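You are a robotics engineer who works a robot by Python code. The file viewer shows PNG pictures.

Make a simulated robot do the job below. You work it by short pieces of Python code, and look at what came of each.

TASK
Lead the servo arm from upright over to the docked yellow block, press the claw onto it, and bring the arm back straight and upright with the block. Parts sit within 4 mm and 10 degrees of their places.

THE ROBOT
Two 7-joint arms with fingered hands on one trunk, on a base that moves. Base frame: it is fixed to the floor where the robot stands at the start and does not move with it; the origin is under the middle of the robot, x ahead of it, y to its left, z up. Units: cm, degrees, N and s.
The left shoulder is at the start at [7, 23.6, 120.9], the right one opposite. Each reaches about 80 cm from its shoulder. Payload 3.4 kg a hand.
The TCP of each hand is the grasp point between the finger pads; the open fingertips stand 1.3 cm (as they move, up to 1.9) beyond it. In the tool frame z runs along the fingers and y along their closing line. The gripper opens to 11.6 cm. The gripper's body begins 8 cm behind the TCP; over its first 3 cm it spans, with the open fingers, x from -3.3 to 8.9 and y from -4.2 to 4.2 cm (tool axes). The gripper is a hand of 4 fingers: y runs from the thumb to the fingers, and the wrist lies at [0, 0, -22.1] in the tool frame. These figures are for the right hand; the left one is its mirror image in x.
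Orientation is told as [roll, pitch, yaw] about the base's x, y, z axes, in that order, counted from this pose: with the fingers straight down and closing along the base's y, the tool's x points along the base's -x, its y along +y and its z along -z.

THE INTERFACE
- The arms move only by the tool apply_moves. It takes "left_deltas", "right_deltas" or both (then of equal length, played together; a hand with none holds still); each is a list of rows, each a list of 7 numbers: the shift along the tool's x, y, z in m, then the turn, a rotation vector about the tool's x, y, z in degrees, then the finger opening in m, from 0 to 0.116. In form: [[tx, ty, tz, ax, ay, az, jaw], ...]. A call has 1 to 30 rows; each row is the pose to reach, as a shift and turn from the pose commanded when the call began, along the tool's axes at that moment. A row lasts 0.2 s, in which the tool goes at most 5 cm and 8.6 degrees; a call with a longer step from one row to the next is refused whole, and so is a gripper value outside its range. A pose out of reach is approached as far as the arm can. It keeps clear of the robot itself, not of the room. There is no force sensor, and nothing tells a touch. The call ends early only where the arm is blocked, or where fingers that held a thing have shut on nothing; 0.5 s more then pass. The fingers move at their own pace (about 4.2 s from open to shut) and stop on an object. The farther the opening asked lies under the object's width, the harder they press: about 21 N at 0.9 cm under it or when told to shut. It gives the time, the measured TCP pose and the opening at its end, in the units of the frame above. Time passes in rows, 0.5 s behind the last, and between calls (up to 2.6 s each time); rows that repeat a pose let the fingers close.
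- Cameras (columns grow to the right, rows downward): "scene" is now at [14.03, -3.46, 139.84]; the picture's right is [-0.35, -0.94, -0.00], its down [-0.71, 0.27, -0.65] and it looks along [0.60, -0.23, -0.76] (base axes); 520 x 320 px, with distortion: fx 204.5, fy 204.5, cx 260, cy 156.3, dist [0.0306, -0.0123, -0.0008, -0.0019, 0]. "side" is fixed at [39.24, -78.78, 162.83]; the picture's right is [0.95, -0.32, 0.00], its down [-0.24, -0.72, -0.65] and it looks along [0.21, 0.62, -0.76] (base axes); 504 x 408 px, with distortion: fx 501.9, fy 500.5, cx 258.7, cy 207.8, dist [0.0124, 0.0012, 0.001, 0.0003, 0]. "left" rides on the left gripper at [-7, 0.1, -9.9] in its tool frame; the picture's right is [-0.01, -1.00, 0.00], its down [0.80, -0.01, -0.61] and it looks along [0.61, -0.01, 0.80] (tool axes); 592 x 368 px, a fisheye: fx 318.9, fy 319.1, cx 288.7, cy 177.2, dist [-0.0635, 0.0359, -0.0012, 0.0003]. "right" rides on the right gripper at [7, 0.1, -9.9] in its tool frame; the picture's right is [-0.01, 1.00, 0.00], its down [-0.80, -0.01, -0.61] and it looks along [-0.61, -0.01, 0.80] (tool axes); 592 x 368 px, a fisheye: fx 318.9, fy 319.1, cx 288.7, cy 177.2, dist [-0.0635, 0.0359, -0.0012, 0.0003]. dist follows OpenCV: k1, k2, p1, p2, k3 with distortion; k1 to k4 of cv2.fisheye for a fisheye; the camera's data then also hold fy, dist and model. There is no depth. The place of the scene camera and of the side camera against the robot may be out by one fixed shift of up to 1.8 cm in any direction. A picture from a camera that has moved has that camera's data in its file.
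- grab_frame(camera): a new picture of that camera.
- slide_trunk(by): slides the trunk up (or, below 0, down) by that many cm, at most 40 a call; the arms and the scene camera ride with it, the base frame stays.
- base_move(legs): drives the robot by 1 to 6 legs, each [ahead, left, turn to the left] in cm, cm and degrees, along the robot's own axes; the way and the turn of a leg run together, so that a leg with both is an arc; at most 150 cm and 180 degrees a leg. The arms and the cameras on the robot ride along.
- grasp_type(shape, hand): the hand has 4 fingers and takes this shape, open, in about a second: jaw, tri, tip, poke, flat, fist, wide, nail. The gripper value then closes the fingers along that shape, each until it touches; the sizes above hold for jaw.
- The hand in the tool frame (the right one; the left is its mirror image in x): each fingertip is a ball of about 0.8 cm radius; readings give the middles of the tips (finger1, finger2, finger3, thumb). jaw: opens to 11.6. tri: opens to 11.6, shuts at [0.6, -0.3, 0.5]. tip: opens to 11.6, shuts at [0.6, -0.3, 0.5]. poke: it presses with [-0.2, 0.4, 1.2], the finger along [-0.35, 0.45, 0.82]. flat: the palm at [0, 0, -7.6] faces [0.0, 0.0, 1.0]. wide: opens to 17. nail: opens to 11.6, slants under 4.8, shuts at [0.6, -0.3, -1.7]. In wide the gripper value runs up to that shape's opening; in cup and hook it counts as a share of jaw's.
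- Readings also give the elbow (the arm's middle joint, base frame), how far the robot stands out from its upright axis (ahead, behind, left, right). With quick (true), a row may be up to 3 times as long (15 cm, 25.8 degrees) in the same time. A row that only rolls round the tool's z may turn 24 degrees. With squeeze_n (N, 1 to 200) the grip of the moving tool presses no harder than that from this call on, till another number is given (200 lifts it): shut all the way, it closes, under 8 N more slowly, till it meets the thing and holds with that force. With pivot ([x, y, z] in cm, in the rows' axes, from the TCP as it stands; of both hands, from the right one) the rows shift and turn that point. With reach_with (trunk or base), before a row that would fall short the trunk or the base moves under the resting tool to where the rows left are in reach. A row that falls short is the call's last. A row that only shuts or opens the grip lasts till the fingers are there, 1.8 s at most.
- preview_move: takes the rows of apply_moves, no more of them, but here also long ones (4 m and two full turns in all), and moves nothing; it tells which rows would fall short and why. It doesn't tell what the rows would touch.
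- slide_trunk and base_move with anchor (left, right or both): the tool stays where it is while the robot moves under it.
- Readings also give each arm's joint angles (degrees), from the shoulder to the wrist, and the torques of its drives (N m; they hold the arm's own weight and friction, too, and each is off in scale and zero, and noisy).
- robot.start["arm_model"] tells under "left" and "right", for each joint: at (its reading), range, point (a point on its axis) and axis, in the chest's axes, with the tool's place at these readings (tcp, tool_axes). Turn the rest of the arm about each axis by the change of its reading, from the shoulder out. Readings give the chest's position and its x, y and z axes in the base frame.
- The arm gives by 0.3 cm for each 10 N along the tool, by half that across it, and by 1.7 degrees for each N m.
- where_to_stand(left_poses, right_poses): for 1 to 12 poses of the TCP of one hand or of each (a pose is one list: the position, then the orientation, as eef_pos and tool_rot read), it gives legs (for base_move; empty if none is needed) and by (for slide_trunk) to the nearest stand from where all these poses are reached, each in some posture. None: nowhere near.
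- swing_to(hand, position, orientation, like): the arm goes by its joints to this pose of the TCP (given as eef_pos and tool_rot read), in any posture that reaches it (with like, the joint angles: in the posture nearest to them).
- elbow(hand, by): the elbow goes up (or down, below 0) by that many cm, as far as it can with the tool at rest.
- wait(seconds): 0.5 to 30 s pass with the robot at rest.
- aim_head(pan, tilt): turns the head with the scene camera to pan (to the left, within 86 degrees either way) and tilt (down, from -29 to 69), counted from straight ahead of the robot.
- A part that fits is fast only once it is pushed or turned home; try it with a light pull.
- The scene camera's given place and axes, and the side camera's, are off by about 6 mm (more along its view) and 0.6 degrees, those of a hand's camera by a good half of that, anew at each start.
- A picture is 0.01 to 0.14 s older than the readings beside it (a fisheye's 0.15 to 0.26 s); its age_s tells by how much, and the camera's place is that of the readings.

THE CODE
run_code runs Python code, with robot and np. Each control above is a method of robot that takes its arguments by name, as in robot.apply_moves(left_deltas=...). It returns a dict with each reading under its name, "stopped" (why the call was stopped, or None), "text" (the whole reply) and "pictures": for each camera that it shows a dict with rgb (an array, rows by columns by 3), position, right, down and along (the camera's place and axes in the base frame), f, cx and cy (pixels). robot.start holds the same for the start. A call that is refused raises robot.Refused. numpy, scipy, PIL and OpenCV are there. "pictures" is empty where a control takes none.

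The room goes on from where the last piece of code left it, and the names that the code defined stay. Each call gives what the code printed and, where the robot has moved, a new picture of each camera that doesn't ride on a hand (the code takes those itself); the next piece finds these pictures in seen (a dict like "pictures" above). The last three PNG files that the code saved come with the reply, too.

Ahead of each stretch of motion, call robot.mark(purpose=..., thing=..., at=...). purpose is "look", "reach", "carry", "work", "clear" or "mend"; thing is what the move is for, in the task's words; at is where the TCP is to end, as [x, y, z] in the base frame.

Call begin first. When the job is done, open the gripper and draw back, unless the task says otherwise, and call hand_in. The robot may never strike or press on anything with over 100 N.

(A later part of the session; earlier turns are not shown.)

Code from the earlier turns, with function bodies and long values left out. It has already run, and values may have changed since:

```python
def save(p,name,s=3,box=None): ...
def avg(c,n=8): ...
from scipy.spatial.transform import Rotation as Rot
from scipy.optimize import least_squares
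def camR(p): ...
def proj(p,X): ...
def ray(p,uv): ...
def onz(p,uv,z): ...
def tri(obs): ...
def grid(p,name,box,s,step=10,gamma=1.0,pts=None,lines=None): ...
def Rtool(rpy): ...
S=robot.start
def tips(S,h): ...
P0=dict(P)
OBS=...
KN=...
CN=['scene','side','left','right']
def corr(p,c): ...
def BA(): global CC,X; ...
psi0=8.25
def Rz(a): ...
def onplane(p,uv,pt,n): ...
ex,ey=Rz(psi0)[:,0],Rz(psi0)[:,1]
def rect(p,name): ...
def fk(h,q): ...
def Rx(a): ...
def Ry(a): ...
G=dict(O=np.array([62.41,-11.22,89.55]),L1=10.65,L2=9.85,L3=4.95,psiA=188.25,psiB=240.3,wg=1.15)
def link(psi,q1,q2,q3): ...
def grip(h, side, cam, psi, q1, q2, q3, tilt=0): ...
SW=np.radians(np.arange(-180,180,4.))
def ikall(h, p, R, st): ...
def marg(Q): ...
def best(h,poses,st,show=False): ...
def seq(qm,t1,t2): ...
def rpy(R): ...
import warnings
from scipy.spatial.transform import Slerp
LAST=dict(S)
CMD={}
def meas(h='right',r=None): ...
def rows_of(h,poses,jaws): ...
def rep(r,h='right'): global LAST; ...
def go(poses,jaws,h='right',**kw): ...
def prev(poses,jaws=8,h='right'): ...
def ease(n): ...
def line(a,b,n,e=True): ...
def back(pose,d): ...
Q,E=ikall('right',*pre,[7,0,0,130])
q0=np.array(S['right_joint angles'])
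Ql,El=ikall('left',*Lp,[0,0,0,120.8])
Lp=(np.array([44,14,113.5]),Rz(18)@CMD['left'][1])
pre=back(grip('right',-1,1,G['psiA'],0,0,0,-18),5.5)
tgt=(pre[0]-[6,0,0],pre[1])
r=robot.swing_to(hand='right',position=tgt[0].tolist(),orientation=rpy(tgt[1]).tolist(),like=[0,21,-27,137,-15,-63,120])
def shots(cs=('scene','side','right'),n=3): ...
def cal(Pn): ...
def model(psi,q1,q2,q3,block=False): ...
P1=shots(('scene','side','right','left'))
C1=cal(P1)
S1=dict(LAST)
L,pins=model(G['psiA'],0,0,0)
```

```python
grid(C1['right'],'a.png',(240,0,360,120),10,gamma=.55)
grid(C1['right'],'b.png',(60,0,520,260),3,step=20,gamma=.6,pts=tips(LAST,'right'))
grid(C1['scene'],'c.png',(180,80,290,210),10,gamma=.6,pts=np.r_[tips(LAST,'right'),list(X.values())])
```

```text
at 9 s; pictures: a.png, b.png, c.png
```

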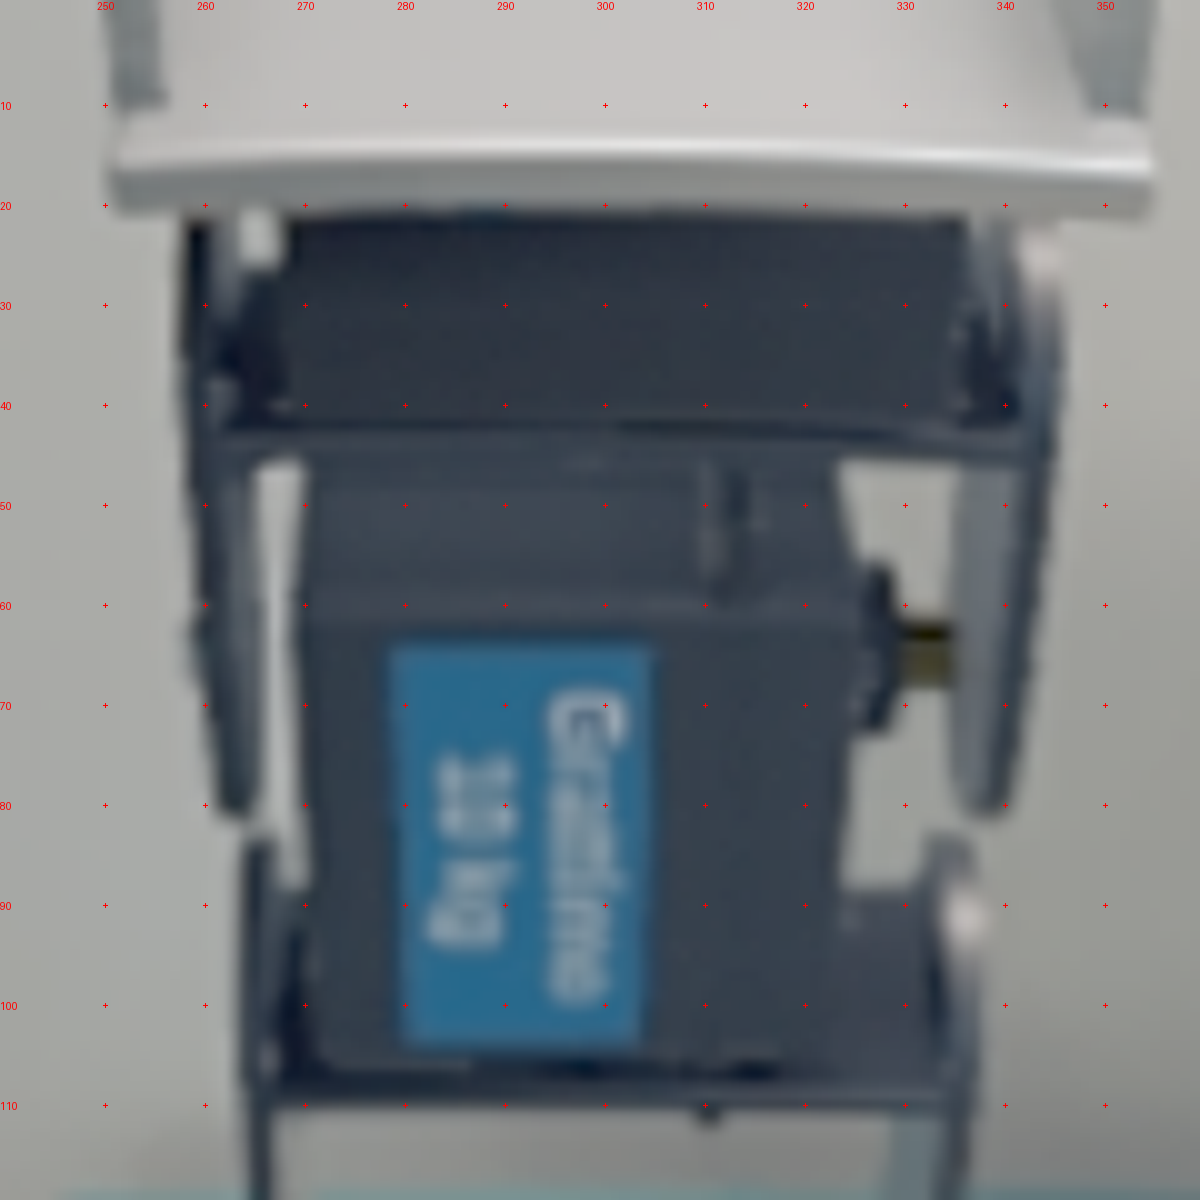

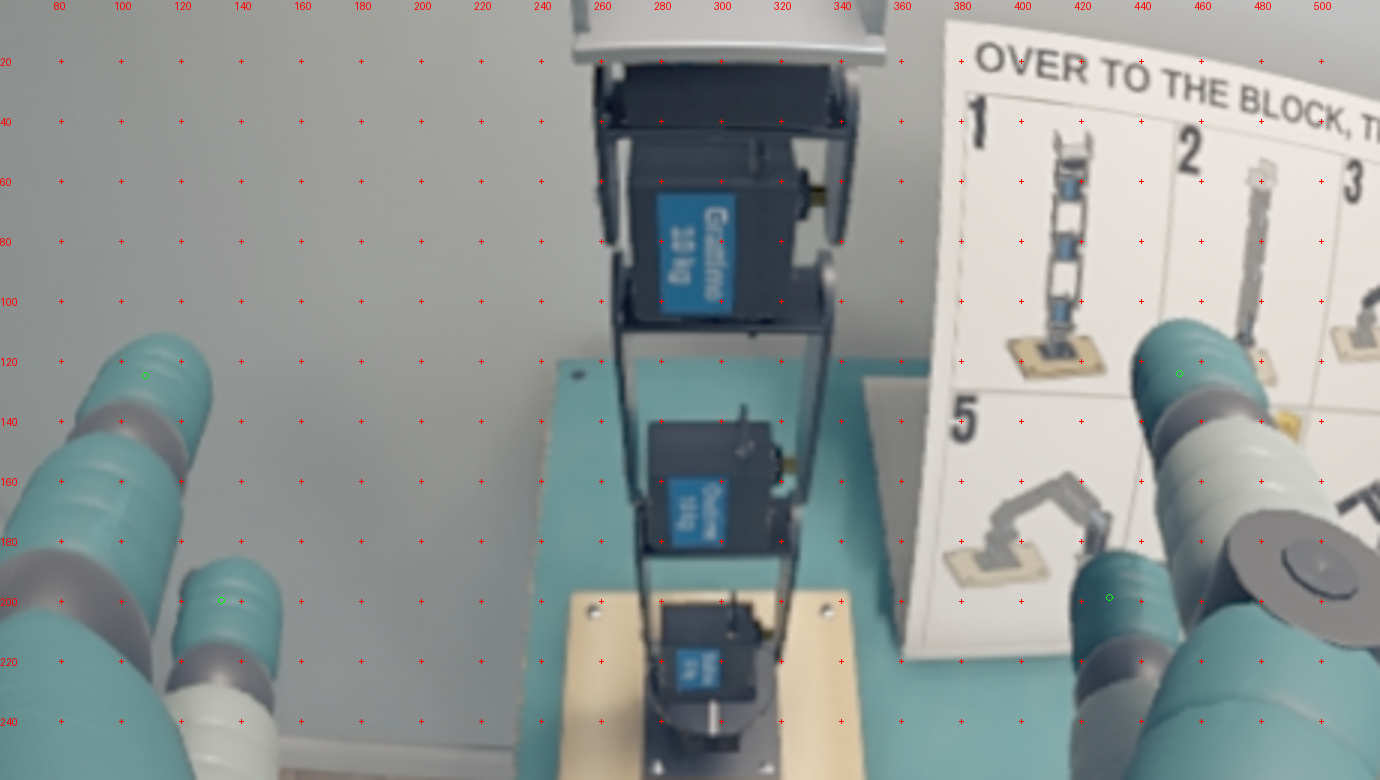

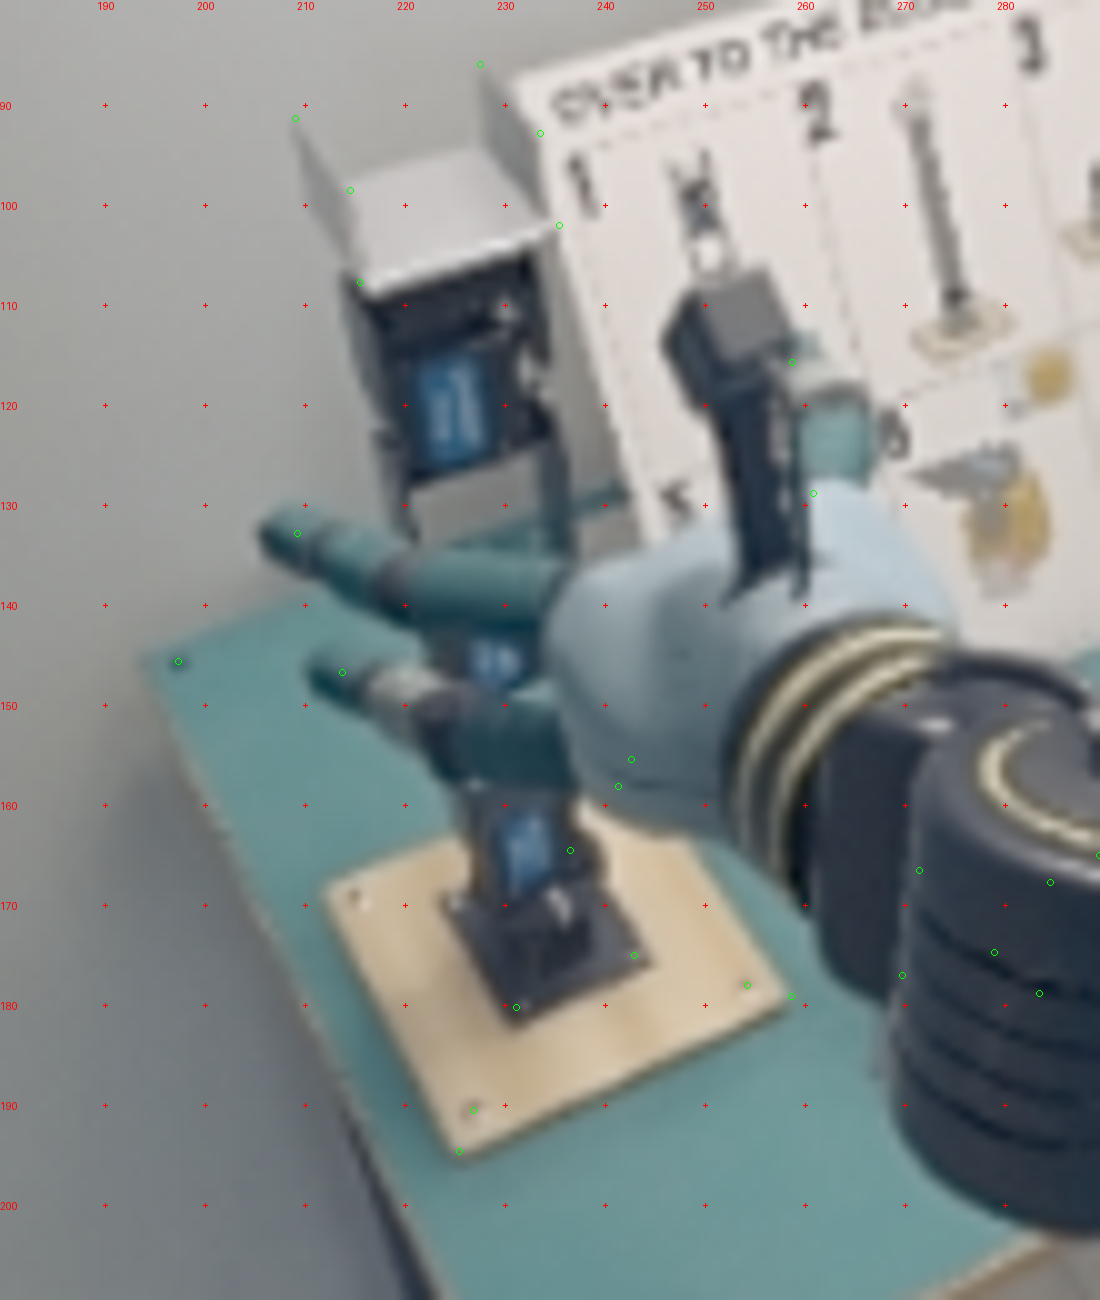

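```python
OBS['right1']=(P1['right'],'right',dict(ws_pp=(257.5,203.3),ws_pm=(335.1,203.1),ws_mp=(253.3,278.7),ws_mm=(340.1,277.9),bs_mp=(278.7,255.5),bs_mm=(315.1,255.5),wc_mp=(244.7,286.9),wc_mm=(349.7,286.1),wc_pm=(342.7,196.5),dot=(252.1,124.5),C=(399.5,273.7),B=(378.1,306.1),pa_mp=(250.3,15),pa_mm=(355,16),bd_bl=(360.3,219),bd_tl=(374.5,6)))
OBS['scene0'][2].update(ws_pp=(210.8,154.6),bd_bl=(251.3,145.3),bd_tl=(229.5,62.3));OBS['side0'][2].update(bd_bl=(300.6,225),bd_tl=(384,104));OBS['right0'][2].update(bd_bl=(361,199.5))
t1=tips(S1,'right')
KN+=[('side0',t1[i],uv,.7) for i,uv in zip([3,2,0,1],[(192,56),(187.7,76),(224.7,99.3),(219,119.5)])]
HT=np.array([[1.9,6.6,.5],[-1.9,6.6,.5],[-1.9,-6.6,.5],[1.9,-6.6,.5]]);HUV=np.array([(453.5,123),(431.5,198),(137.5,200.5),(112.5,128)])
pT=dict(P0['right']);pT.update(position=np.array([7,.1,-9.9]));M=camR(P0['right'])@Rtool(S['right_tool_rot']);pT['right'],pT['down'],pT['along']=M
for Pn,Sn in [(P0,S),(P1,S1)]:
    p,R=meas('right',Sn);print(R.T@(Pn['right']['position']-p),(camR(Pn['right'])@R).ravel())
def BA(verbose=True):
    global CC,X,PV
    names=sorted({n for o in OBS.values() for n in o[2] if sum(n in o2[2] for o2 in OBS.values())>1})
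    X0=np.array([tri([(o[0],o[2][n]) for o in OBS.values() if n in o[2]])[0] for n in names]);nv=len(OBS)
    sig=np.array([[.9,.9,1,.4,.4,.4]]*2+[[.25,.25,.4,.3,.3,.3]]*2+[[.001]*6 if o[1]=='side' else [.1,.1,.1,.1,.1,.1] for o in OBS.values()]).ravel();n0=len(sig)
    def f(x):
        c=dict(zip(CN,x[:24].reshape(4,6)));pv=dict(zip(OBS,x[24:n0].reshape(-1,6)));X=dict(zip(names,x[n0:].reshape(-1,3)));r=[x[:n0]/sig];cam={}
        for k,(p,cn,o) in OBS.items():
            q=cam[k]=corr(p,c[cn]+pv[k]);ns=[n for n in o if n in X];r.append(((proj(q,[X[n] for n in ns])-[o[n] for n in ns])/.4).ravel())
        for k,Xk,uv,s in KN: r.append((proj(cam[k],Xk)[0]-uv)/s)
        r.append(((proj(corr(pT,c['right']),HT)-HUV)/2).ravel())
        for g in [['ws_mm','ws_pm','ws_mp','ws_pp'],['t_mp','t_mm','dot'],['A','B','C','D','hole'],['h1','h2','s_mm','s_mp','s_pp','s_pm'],['bs_mm','bs_mp','bs_pm'],['wc_mm','wc_mp','wc_pm']]:
            z=np.array([X[n][2] for n in g]);r.append((z-z.mean())/.05)
        return np.concatenate(r)
    s=least_squares(f,np.r_[np.zeros(n0),X0.ravel()],loss='soft_l1',f_scale=2)
    CC=dict(zip(CN,s.x[:24].reshape(4,6)));PV=dict(zip(OBS,s.x[24:n0].reshape(-1,6)));X=dict(zip(names,s.x[n0:].reshape(-1,3)))
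    print('cost',s.cost,len(s.fun)-len(s.x));print(CC,PV,sep='\n');print(proj(corr(pT,CC['right']),HT)-HUV)
    mean=lambda *n:np.mean([X[k] for k in n],0)
    Oc=mean('ws_mm','ws_pm','ws_mp','ws_pp');Bc=mean('A','B','C','D');print('plate',Oc,'blades',mean('bl_mm','bl_mp','bl_pm','bl_pp'),'palm',X['pa_mm'],X['pa_mp'],'block',Bc,'r',np.linalg.norm((Bc-Oc)[:2]),'psi',np.degrees(np.arctan2(*(Bc-Oc)[1::-1]))%360)
    e=X['ws_pp']+X['ws_pm']-X['ws_mp']-X['ws_mm'];print('yaw',np.degrees(np.arctan2(e[1],e[0])),np.linalg.norm(e)/2,'table',X['dot'])
    return Oc,Bc
Oc,Bc=BA()
cr=corr(P1['right'],CC['right']+PV['right1']);cs=corr(P0['side'],CC['side']);O=Oc*[1,1,0]
for n,uv in dict(wr=(332,64.7),el=(322.5,154.6),sh=(315.3,211),wl=(259.7,65),wr_=(342.7,65),wbot=(262.8,81.5),ell=(268.3,154.6),elr=(329.8,154.6)).items(): print(n,Rz(-psi0)@(onplane(cr,uv,O,ex)-O))
for n,uv in dict(wr=(273.5,95.5),el=(272.6,139),sh=(271.3,179)).items(): print(n,Rz(-psi0)@(onplane(cs,uv,O-2.75*ey,ey)-O))
```

```text
[  7.2    0.03 -10.12] [-0.008  1.    -0.002 -0.795 -0.007 -0.606 -0.606 -0.004  0.795]
[ 7.062  0.17  -9.904] [-0.009  1.    -0.002 -0.795 -0.008 -0.607 -0.607 -0.004  0.795]
cost 47.99385028764155 156
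{'scene': array([ 0.385,  0.484,  0.958, -0.14 , -0.152, -0.301]), 'side': array([-0.862,  0.792, -0.053,  0.046,  0.021, -0.257]), 'left': array([ 0.209, -0.021, -0.234,  0.234, -0.144,  0.013]), 'right': array([ 0.263, -0.299,  0.589,  0.211,  0.209,  0.079])}
{'right0': array([ 0.073, -0.055,  0.001, -0.019, -0.033,  0.034]), 'side0': array([-0.,  0., -0.,  0.,  0., -0.]), 'scene0': array([ 0.005,  0.006,  0.009, -0.009, -0.009, -0.018]), 'left0': array([ 0.031, -0.003, -0.014,  0.024, -0.016,  0.001]), 'right1': array([-0.032, -0.082,  0.047,  0.022,  0.054, -0.004])}
[[ 0.486  0.919]
 [-0.365  1.284]
 [-0.063  0.113]
 [-0.193 -0.761]]
plate [ 62.287 -11.39   81.289] blades [ 62.326 -11.426 117.617] palm [ 60.338 -14.431 115.122] [ 59.857  -8.936 115.001] block [ 53.902 -25.985  85.349] r 16.832199233445863 psi 240.12262052470805
yaw 8.079307743072517 11.653299442427498 table [84.388 -0.171 79.787]
wr [ -0.     -2.113 110.1  ]
el [ -0.     -2.119 100.297]
sh [-0.    -2.098 89.719]
wl [ -0.      2.734 110.09 ]
wr_ [ -0.     -2.844 110.104]
wbot [  0.      2.618 108.63 ]
ell [  0.      2.713 100.34 ]
elr [ -0.     -2.777 100.296]
wr [  0.014  -2.75  110.138]
el [  0.042  -2.75  100.345]
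sh [-0.036 -2.75  89.73 ]
at 9 s; pictures: none, as the robot has not moved
```

```python
G.update(O=np.array([62.3,-11.41,89.72]),L1=10.6,L2=9.8,L3=4.95,psiA=188.1,psiB=240.12,wg=1.25);RB=16.85;ZB=85.35
def qik(r,zp,th=180):
    r=r-G['L3']*np.sin(np.radians(th));z=zp-G['L3']*np.cos(np.radians(th))-G['O'][2];a,b=G['L1'],G['L2']
    q2=np.arccos((r*r+z*z-a*a-b*b)/(2*a*b));q1=np.arctan2(r,z)-np.arctan2(b*np.sin(q2),a+b*np.cos(q2));q=np.degrees([q1,q2]);return np.r_[q,th-q.sum()]
for h_ in [0,2.5,4,5,6,7,8]: print(h_,qik(RB,ZB+h_))
def gp(side,psi,q,tilt,d=0): return back(grip('right',side,-side,psi,*q,tilt),1.0+d)
qm=np.array([20,25,12.]);qh=qik(RB,ZB+7)
def plan(qm,t1=-18):
    ps=[gp(-1,p,[0,0,0],t1) for p in np.linspace(G['psiA'],G['psiB'],3)]+[gp(-1,G['psiB'],qm*s,t1) for s in (.5,1)]
    ps+=[gp(-1,G['psiB'],qm,t1+(-180-t1)*s,3.5*np.sin(np.pi*s)) for s in np.linspace(0,1,8)[1:]]
    g2=[gp(1,G['psiB'],qm+(qh-qm)*s,0) for s in np.linspace(0,1,7)]
    return ps+g2[1:]+[gp(1,G['psiB'],qik(RB,ZB),0)]+g2[::-1]
cur=CMD['right']
for dx in [0,3,6,9]:
    print(dx);prev([(p-[dx,0,0],R) for p,R in plan(qm)])
```

```text
0 [55.268 68.585 56.147]
2.5 [48.172 65.847 65.98 ]
4 [44.99  62.324 72.686]
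5 [43.396 59.111 77.493]
6 [42.283 55.117 82.6  ]
7 [41.73  50.204 88.066]
8 [41.864 44.123 94.013]
0
right hand would fall short: row 19 (row 19: the arm is stretched; short by 0.5 cm and 0.0 degrees; another posture of the arm reaches the last pose; with reach_with the robot looks for a place from which the rows are in reach)
right fingertips at the last pose, as now bent (base frame): [[63.2, -23.1, 106.7], [61.6, -25.9, 108.7], [50.1, -19.3, 108.7], [51.7, -16.6, 106.7]]
3
every row is in reach
right fingertips at the last pose, as now bent (base frame): [[60.2, -23.1, 106.7], [58.6, -25.9, 108.7], [47.1, -19.3, 108.7], [48.7, -16.6, 106.7]]
6
every row is in reach
right fingertips at the last pose, as now bent (base frame): [[57.2, -23.1, 106.7], [55.6, -25.9, 108.7], [44.1, -19.3, 108.7], [45.7, -16.6, 106.7]]
9
every row is in reach
right fingertips at the last pose, as now bent (base frame): [[54.2, -23.1, 106.7], [52.6, -25.9, 108.8], [41.1, -19.3, 108.8], [42.7, -16.6, 106.7]]
at 9 s; pictures: scene, side
```

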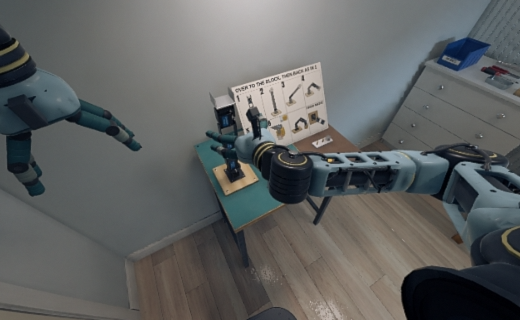

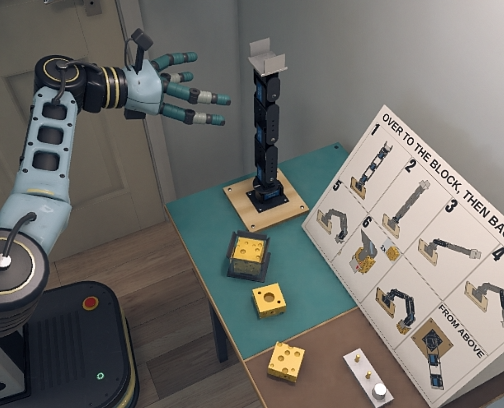

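```python
robot.mark(purpose='reach',thing='servo arm',at=(CMD['right'][0]+[5,0,0]).tolist())
m0=meas();c0=CMD['right'];print(LAST['robot x, y, heading'])
r=robot.base_move(legs=[[5,0,0]]);CMD['right']=(c0[0]+[5,0,0],c0[1]);rep(r);print(r['robot x, y, heading'],r['left_eef_pos'],r['left_tool_rot'],r['chest axes'])
P2=shots();C2=cal(P2);S2=dict(LAST)
L,pins=model(G['psiA'],0,0,0)
grid(C2['right'],'b.png',(170,0,430,300),5,gamma=.6,lines=L,pts=np.r_[pins,list(X.values())])
grid(C2['side'],'c.png',(150,20,310,150),8,gamma=.7,pts=tips(LAST,'right'),lines=L)
```

```text
[-0.21, -0.07, 0.1]
t 10.4 stopped None pos [ 56.04 -11.87 113.17] err(tool) [ 0.107 -0.127 -0.221] roterr [ 0.04  0.   -0.05] w 11.6
  q [45.8, 53.5, -69.2, 137.3, -7.6, -72.5, 166.3] tau [7.01, 1.72, 4.97, 3.25, -0.72, 0.26, -0.02] elbow [25.87, -43.87, 117.84] chest [5.22, -0.04, 129.77]
  tips [[1.89, 6.58, 0.44], [-1.83, 6.54, 0.44], [-1.86, -6.64, 0.48], [1.98, -6.62, 0.46]]
[5.26, 0.21, 0.2] [48.63, 14.16, 122.73] [0.0, 0.0, 18.0] [[1.0, 0.0, -0.001], [0.0, 1.0, 0.0001], [0.001, -0.0001, 1.0]]
at 10 s; pictures: scene, side, b.png, c.png
```

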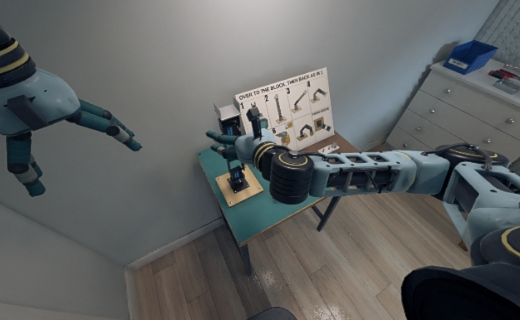

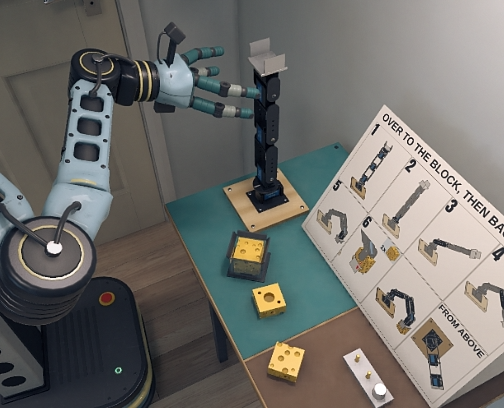

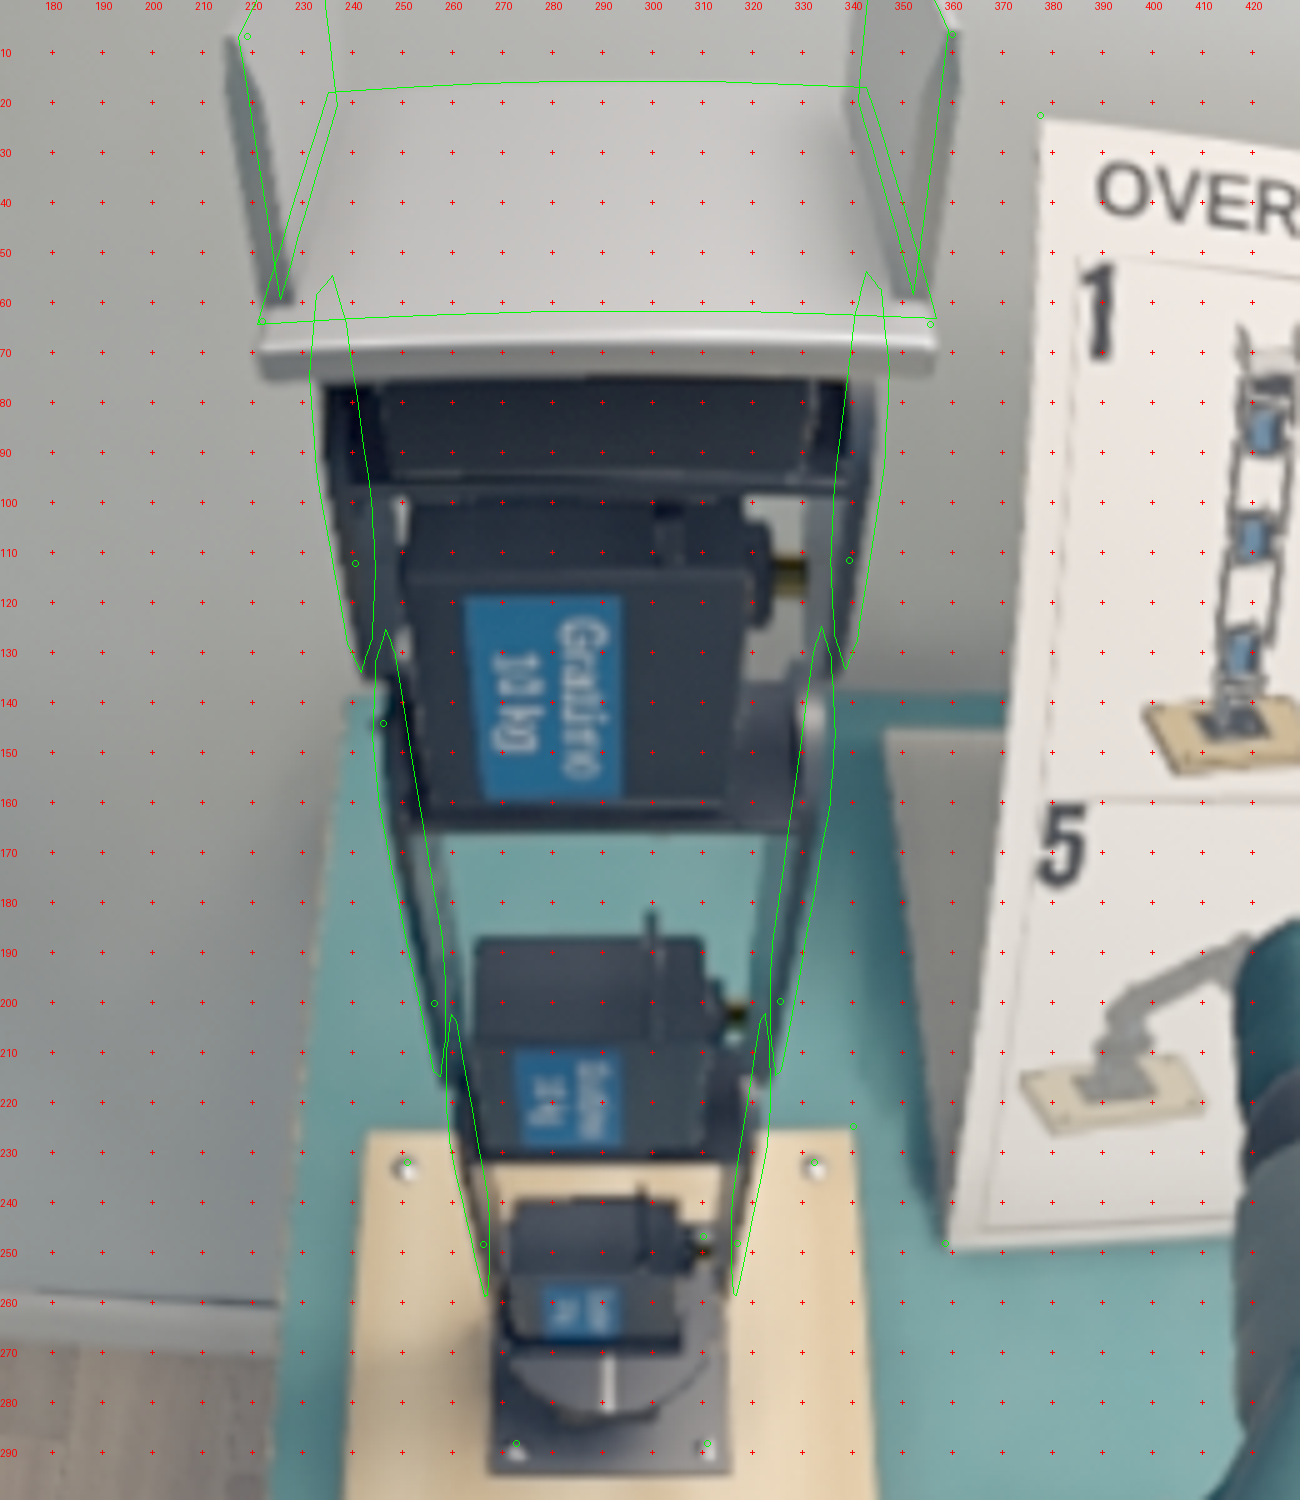

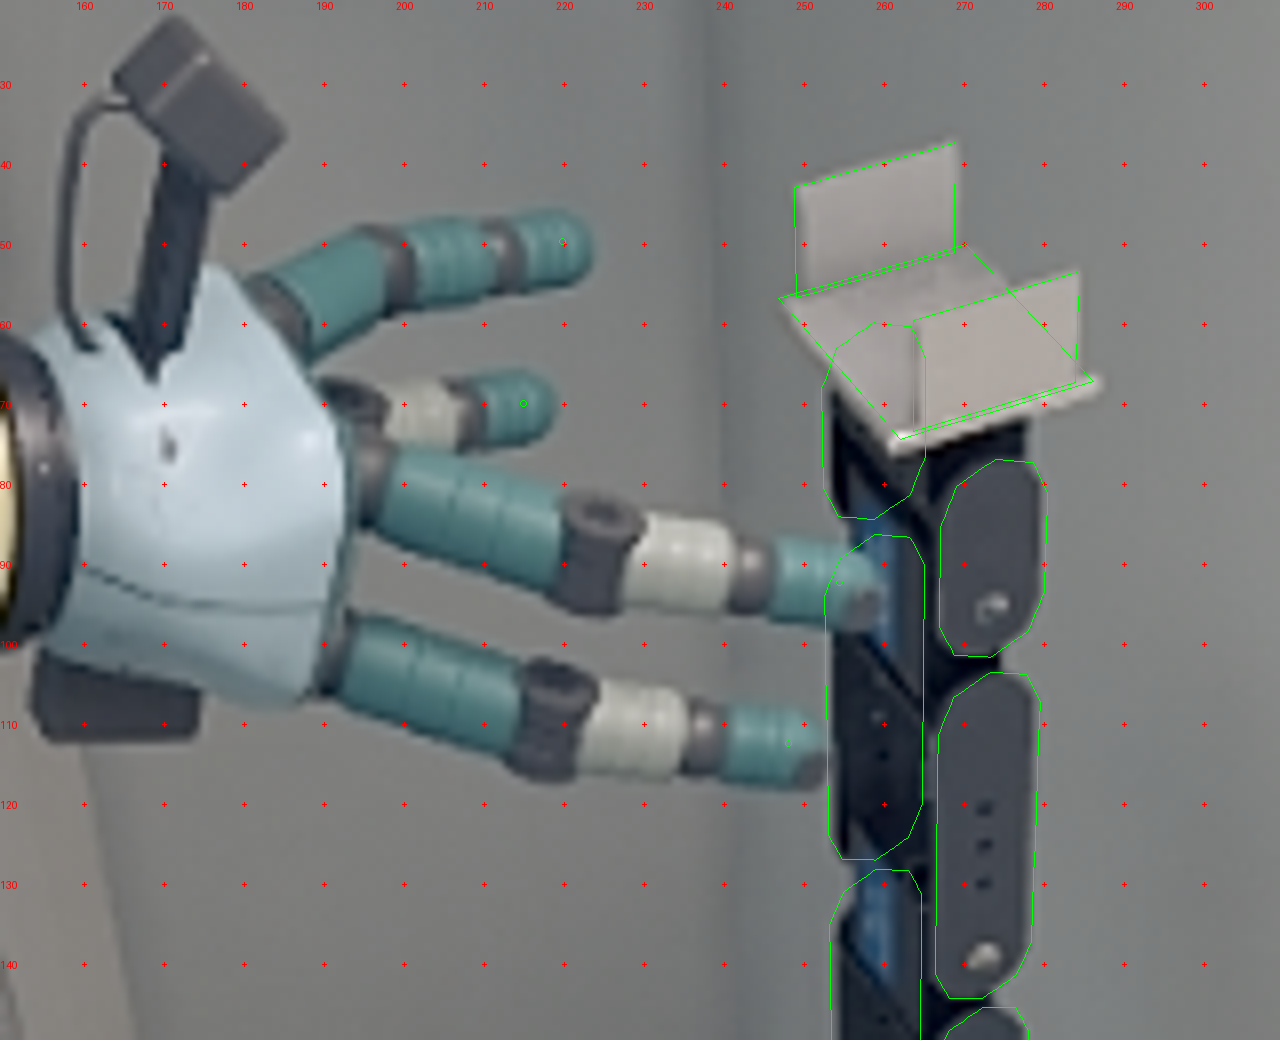

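```python
CMD['right']=((CMD['right'][0]+meas()[0])/2,CMD['right'][1])
T1=-17
g=gp(-1,G['psiA'],[0,0,0],T1)
robot.mark(purpose='reach',thing='servo arm',at=g[0].tolist())
go(line(CMD['right'],g,7),np.linspace(11,6.8,7))
P3=shots();C3=cal(P3)
def inlink(pts,psi,q):
    E,W,d,f=link(psi,*q);return (pts-W)@np.c_[f,np.cross(d,f),d]
print(inlink(tips(LAST,'right'),G['psiA'],[0,0,0]))
grid(C3['right'],'b.png',(120,0,460,340),4,step=20,gamma=.6,lines=L,pts=np.r_[pins,tips(LAST,'right')])
grid(C3['side'],'c.png',(180,20,320,150),8,gamma=.7,pts=tips(LAST,'right'))
```

```text
t 12.3 stopped None pos [ 61.31 -11.64 111.65] err(tool) [-0.028  0.088 -0.05 ] roterr [ 0.18 -0.1  -0.15] w 6.24
  q [35.9, 44.6, -56.7, 125.3, -8.9, -63.8, 156.7] tau [6.85, 1.55, 5.04, 4.04, -0.79, 0.34, 0.0] elbow [25.95, -41.06, 113.53] chest [5.31, 0.11, 129.67]
  tips [[1.84, 3.99, 0.51], [-1.93, 3.93, 0.59], [-1.94, -3.87, 0.55], [1.86, -3.89, 0.51]]
[[-0.031  4.072  3.145]
 [ 1.001  4.021 -0.482]
 [ 1.072 -3.778 -0.492]
 [-0.007 -3.808  3.152]]
at 12 s; pictures: scene, side, b.png, c.png
```

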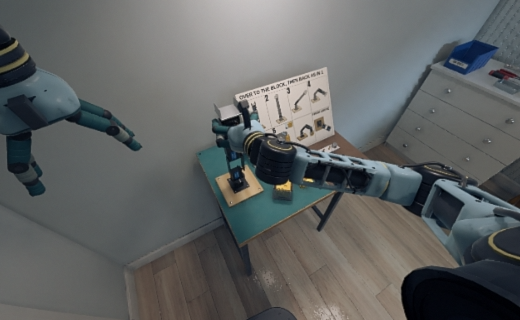

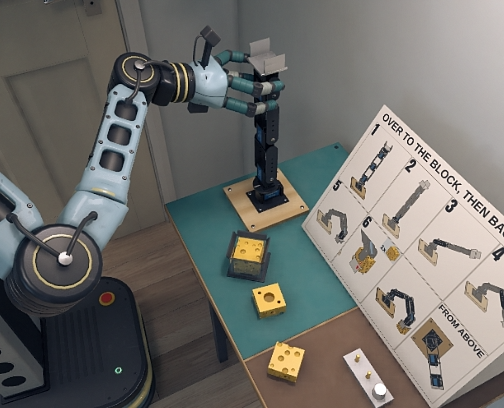

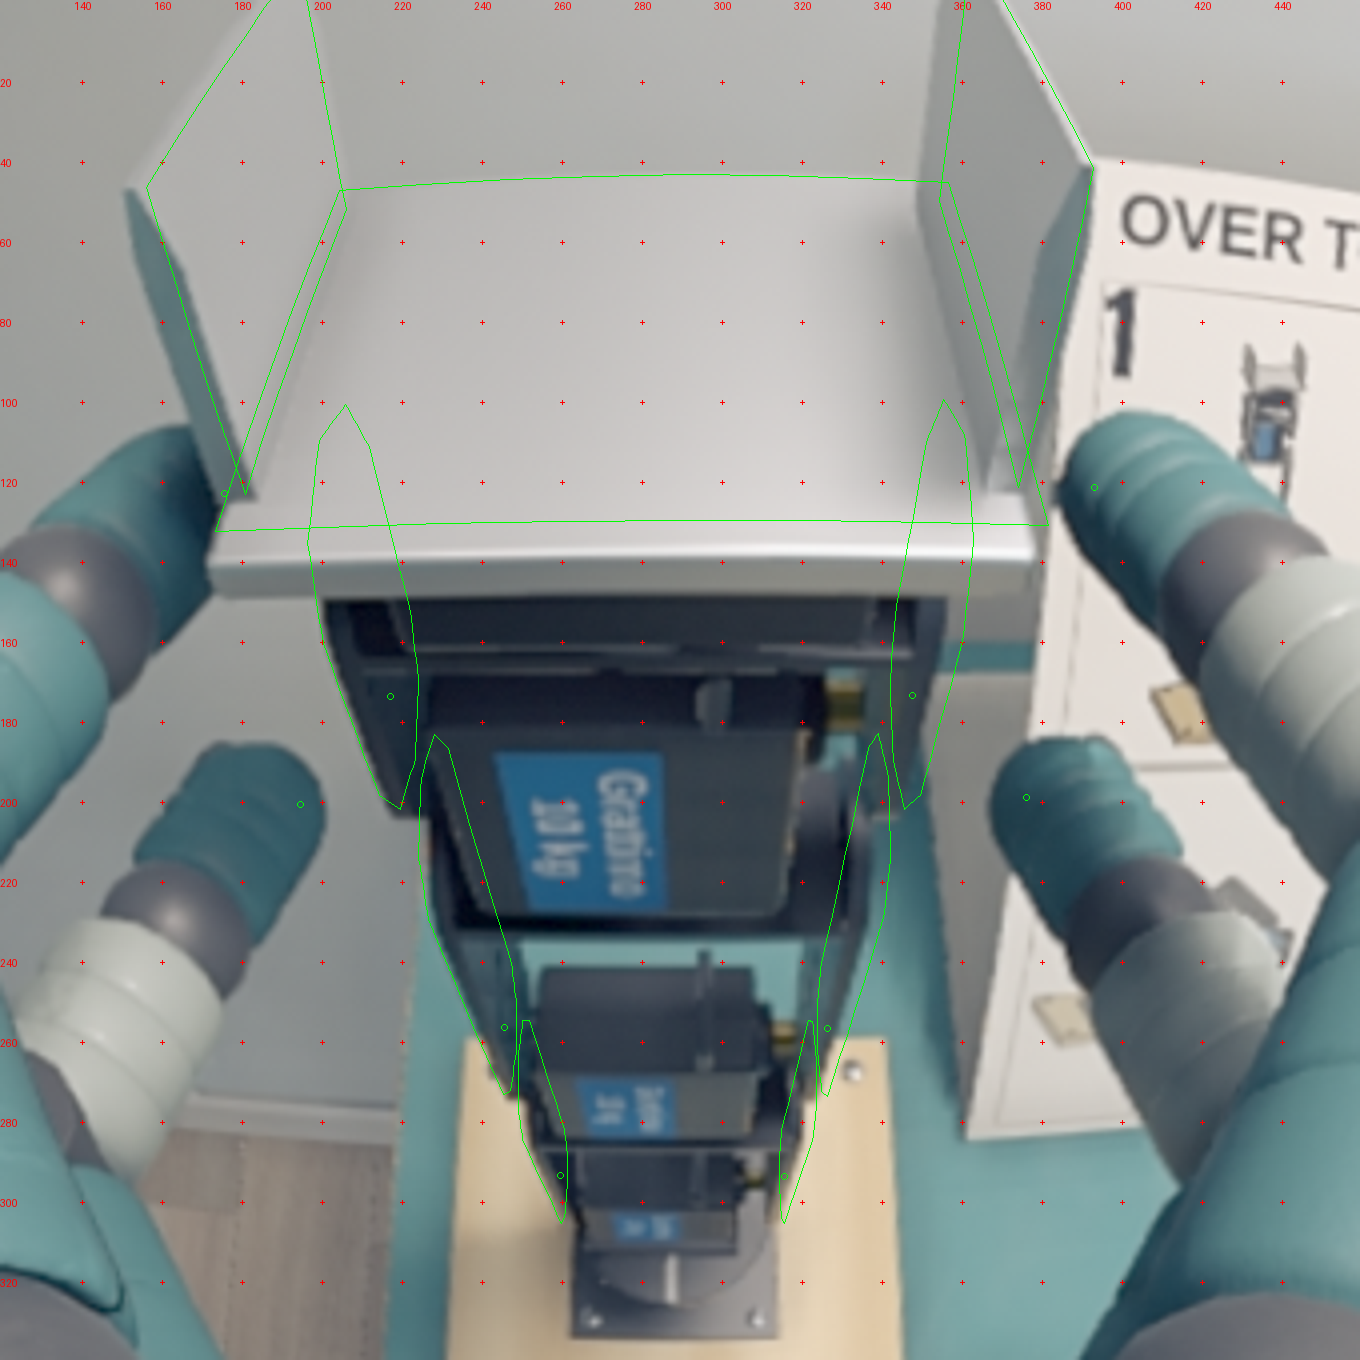

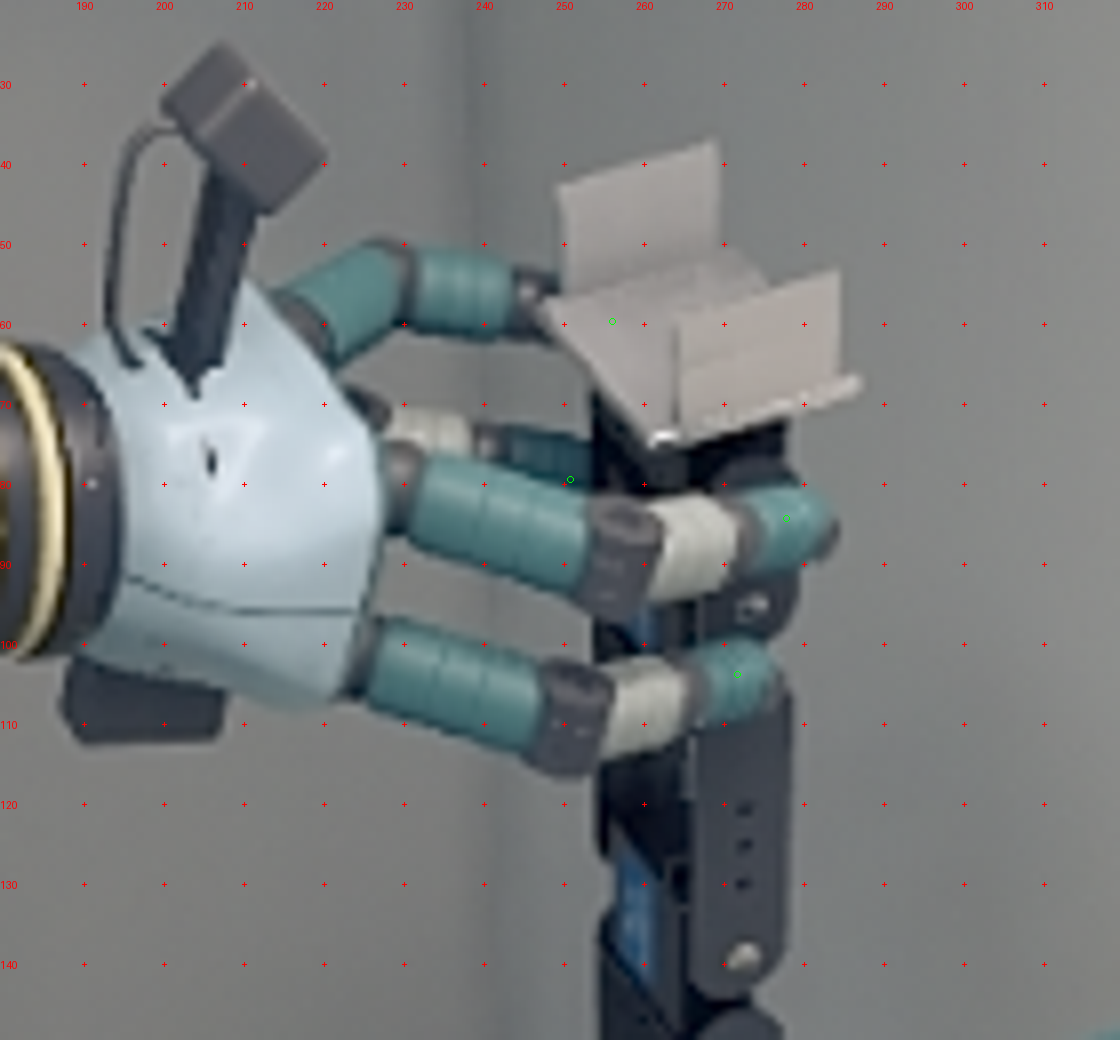

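```python
G['O']=np.array([62.29,-11.32,89.72])
def gp(side,psi,q,tilt,d=0): return back(grip('right',side,-side,psi,*q,tilt),0.5+d)
g=gp(-1,G['psiA'],[0,0,0],T1)
robot.mark(purpose='reach',thing='servo arm',at=g[0].tolist())
go(line(CMD['right'],g,2)+[g]*3,[6.8,6.8,6.8,4.0,4.0])
P4=shots();C4=cal(P4);S4=dict(LAST)
print(inlink(tips(LAST,'right'),G['psiA'],[0,0,0]))
L,pins=model(G['psiA'],0,0,0)
grid(C4['right'],'b.png',(120,0,460,340),4,step=20,gamma=.6,lines=L,pts=np.r_[pins,tips(LAST,'right')])
grid(C4['side'],'c.png',(180,20,320,150),8,gamma=.7,pts=tips(LAST,'right'),lines=L)
```

```text
t 14.7 stopped None pos [ 61.93 -11.34 111.58] err(tool) [ 0.096 -0.031  0.095] roterr [ 0.08 -0.2  -0.15] w 4.71
  q [33.5, 42.3, -54.0, 124.0, -9.4, -63.1, 154.1] tau [7.16, 2.33, 5.11, 4.79, -0.79, 0.41, 0.03] elbow [25.39, -40.23, 112.43] chest [5.44, -0.05, 129.83]
  tips [[1.92, 3.2, 0.36], [-1.89, 3.19, 0.37], [-1.89, -3.06, 0.42], [1.87, -3.09, 0.38]]
[[-0.559  3.164  3.194]
 [ 0.558  3.163 -0.448]
 [ 0.523 -3.087 -0.476]
 [-0.55  -3.126  3.128]]
at 15 s; pictures: scene, side, b.png, c.png
```

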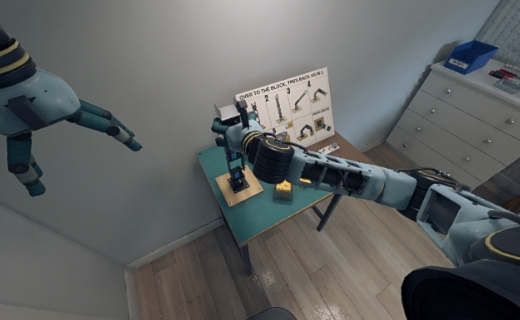

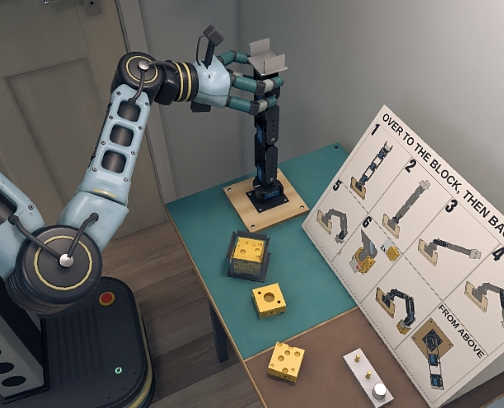

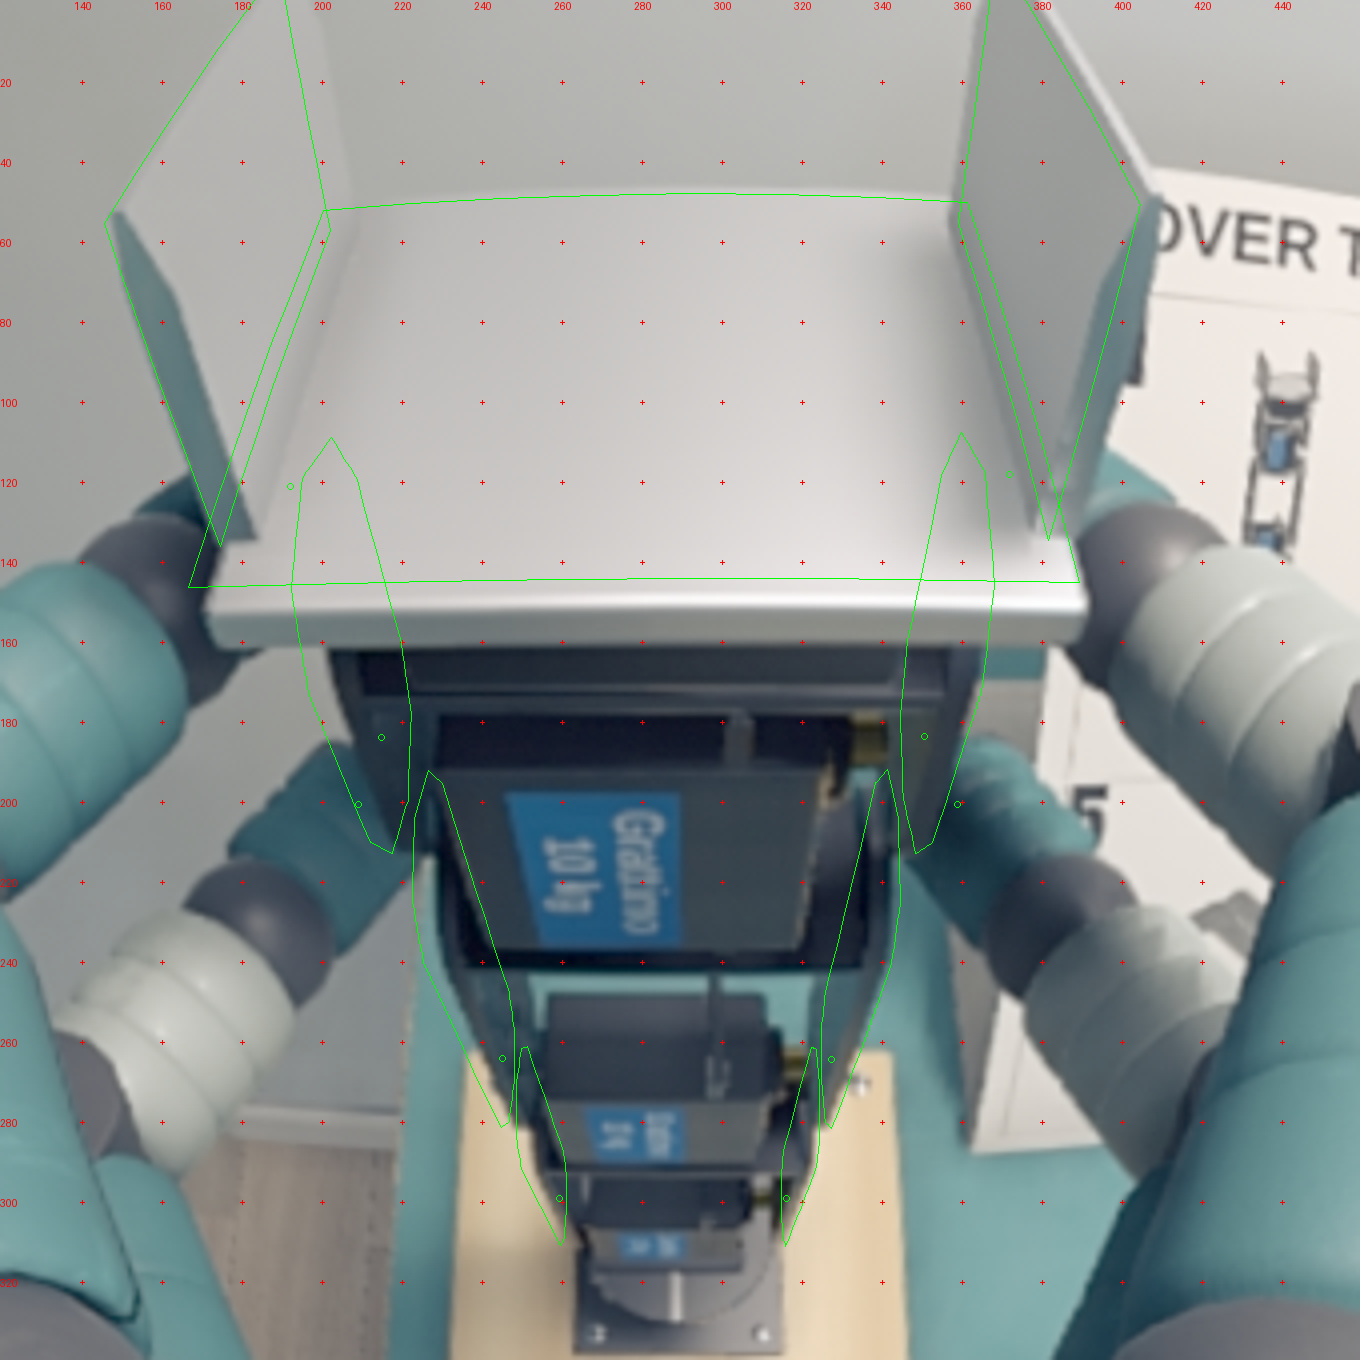

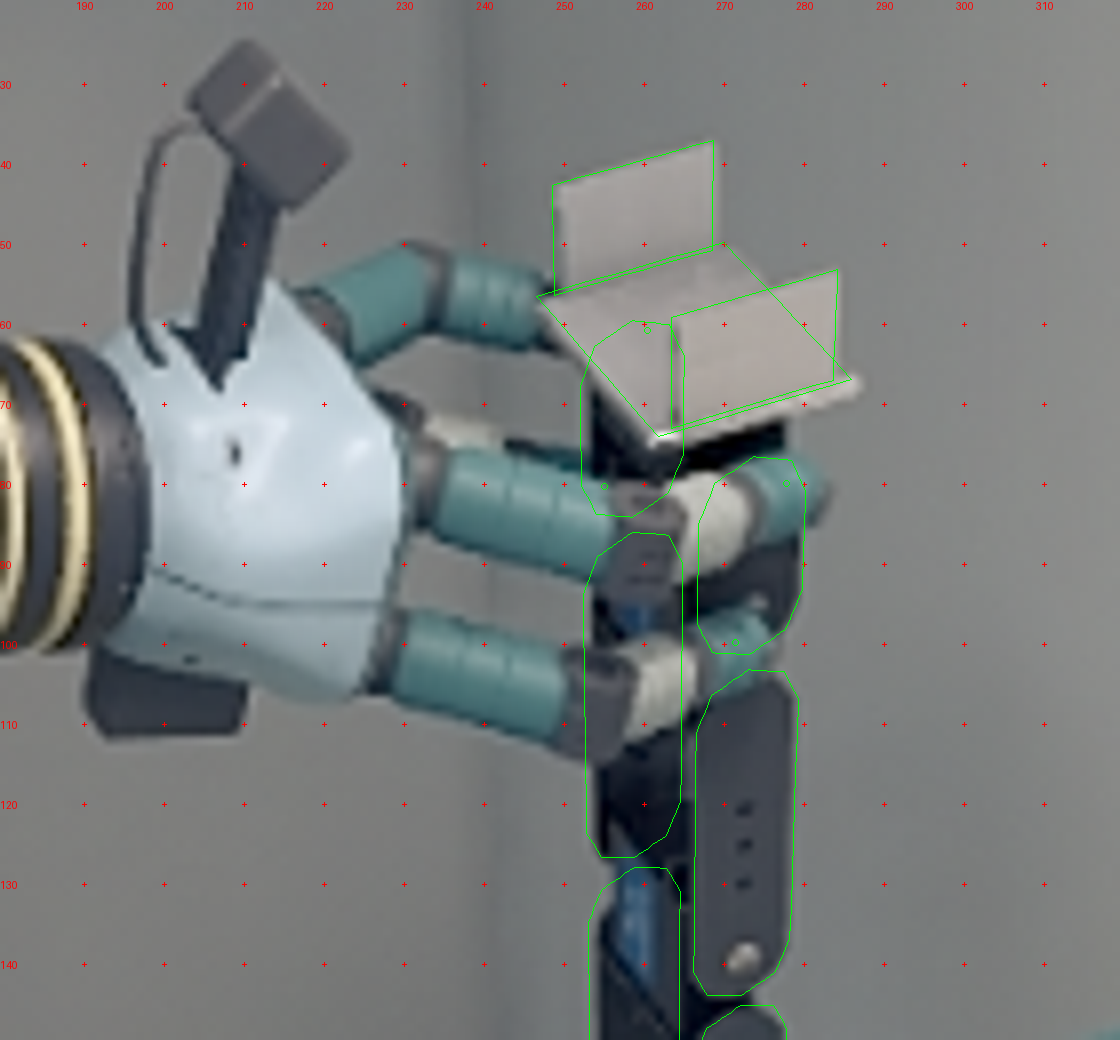

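```python
ps=[gp(-1,G['psiA']+(G['psiB']-G['psiA'])*s,[0,0,0],T1) for s in ease(14)]
robot.mark(purpose='work',thing='servo arm',at=ps[-1][0].tolist())
go(ps,4.0)
P5=shots();C5=cal(P5);S5=dict(LAST)
L,pins=model(G['psiB'],0,0,0)
grid(C5['right'],'b.png',(120,0,460,340),4,step=20,gamma=.6,lines=L,pts=np.r_[pins,tips(LAST,'right')])
grid(C5['side'],'c.png',(200,20,330,220),7,gamma=.7,pts=tips(LAST,'right'),lines=L)
```

```text
t 18.0 stopped None pos [ 62.09 -11.9  111.43] err(tool) [-0.119  0.116 -0.094] roterr [-0.1   0.1   0.12] w 4.76
  q [109.9, 53.8, -137.3, 100.4, 42.6, 24.0, 136.0] tau [11.99, -0.48, 7.07, -2.63, 0.56, 0.8, 0.01] elbow [29.31, -44.39, 133.81] chest [5.47, -0.02, 129.81]
  tips [[1.92, 3.2, 0.36], [-1.89, 3.19, 0.37], [-1.89, -3.06, 0.42], [1.87, -3.09, 0.38]]
at 18 s; pictures: scene, side, b.png, c.png
```

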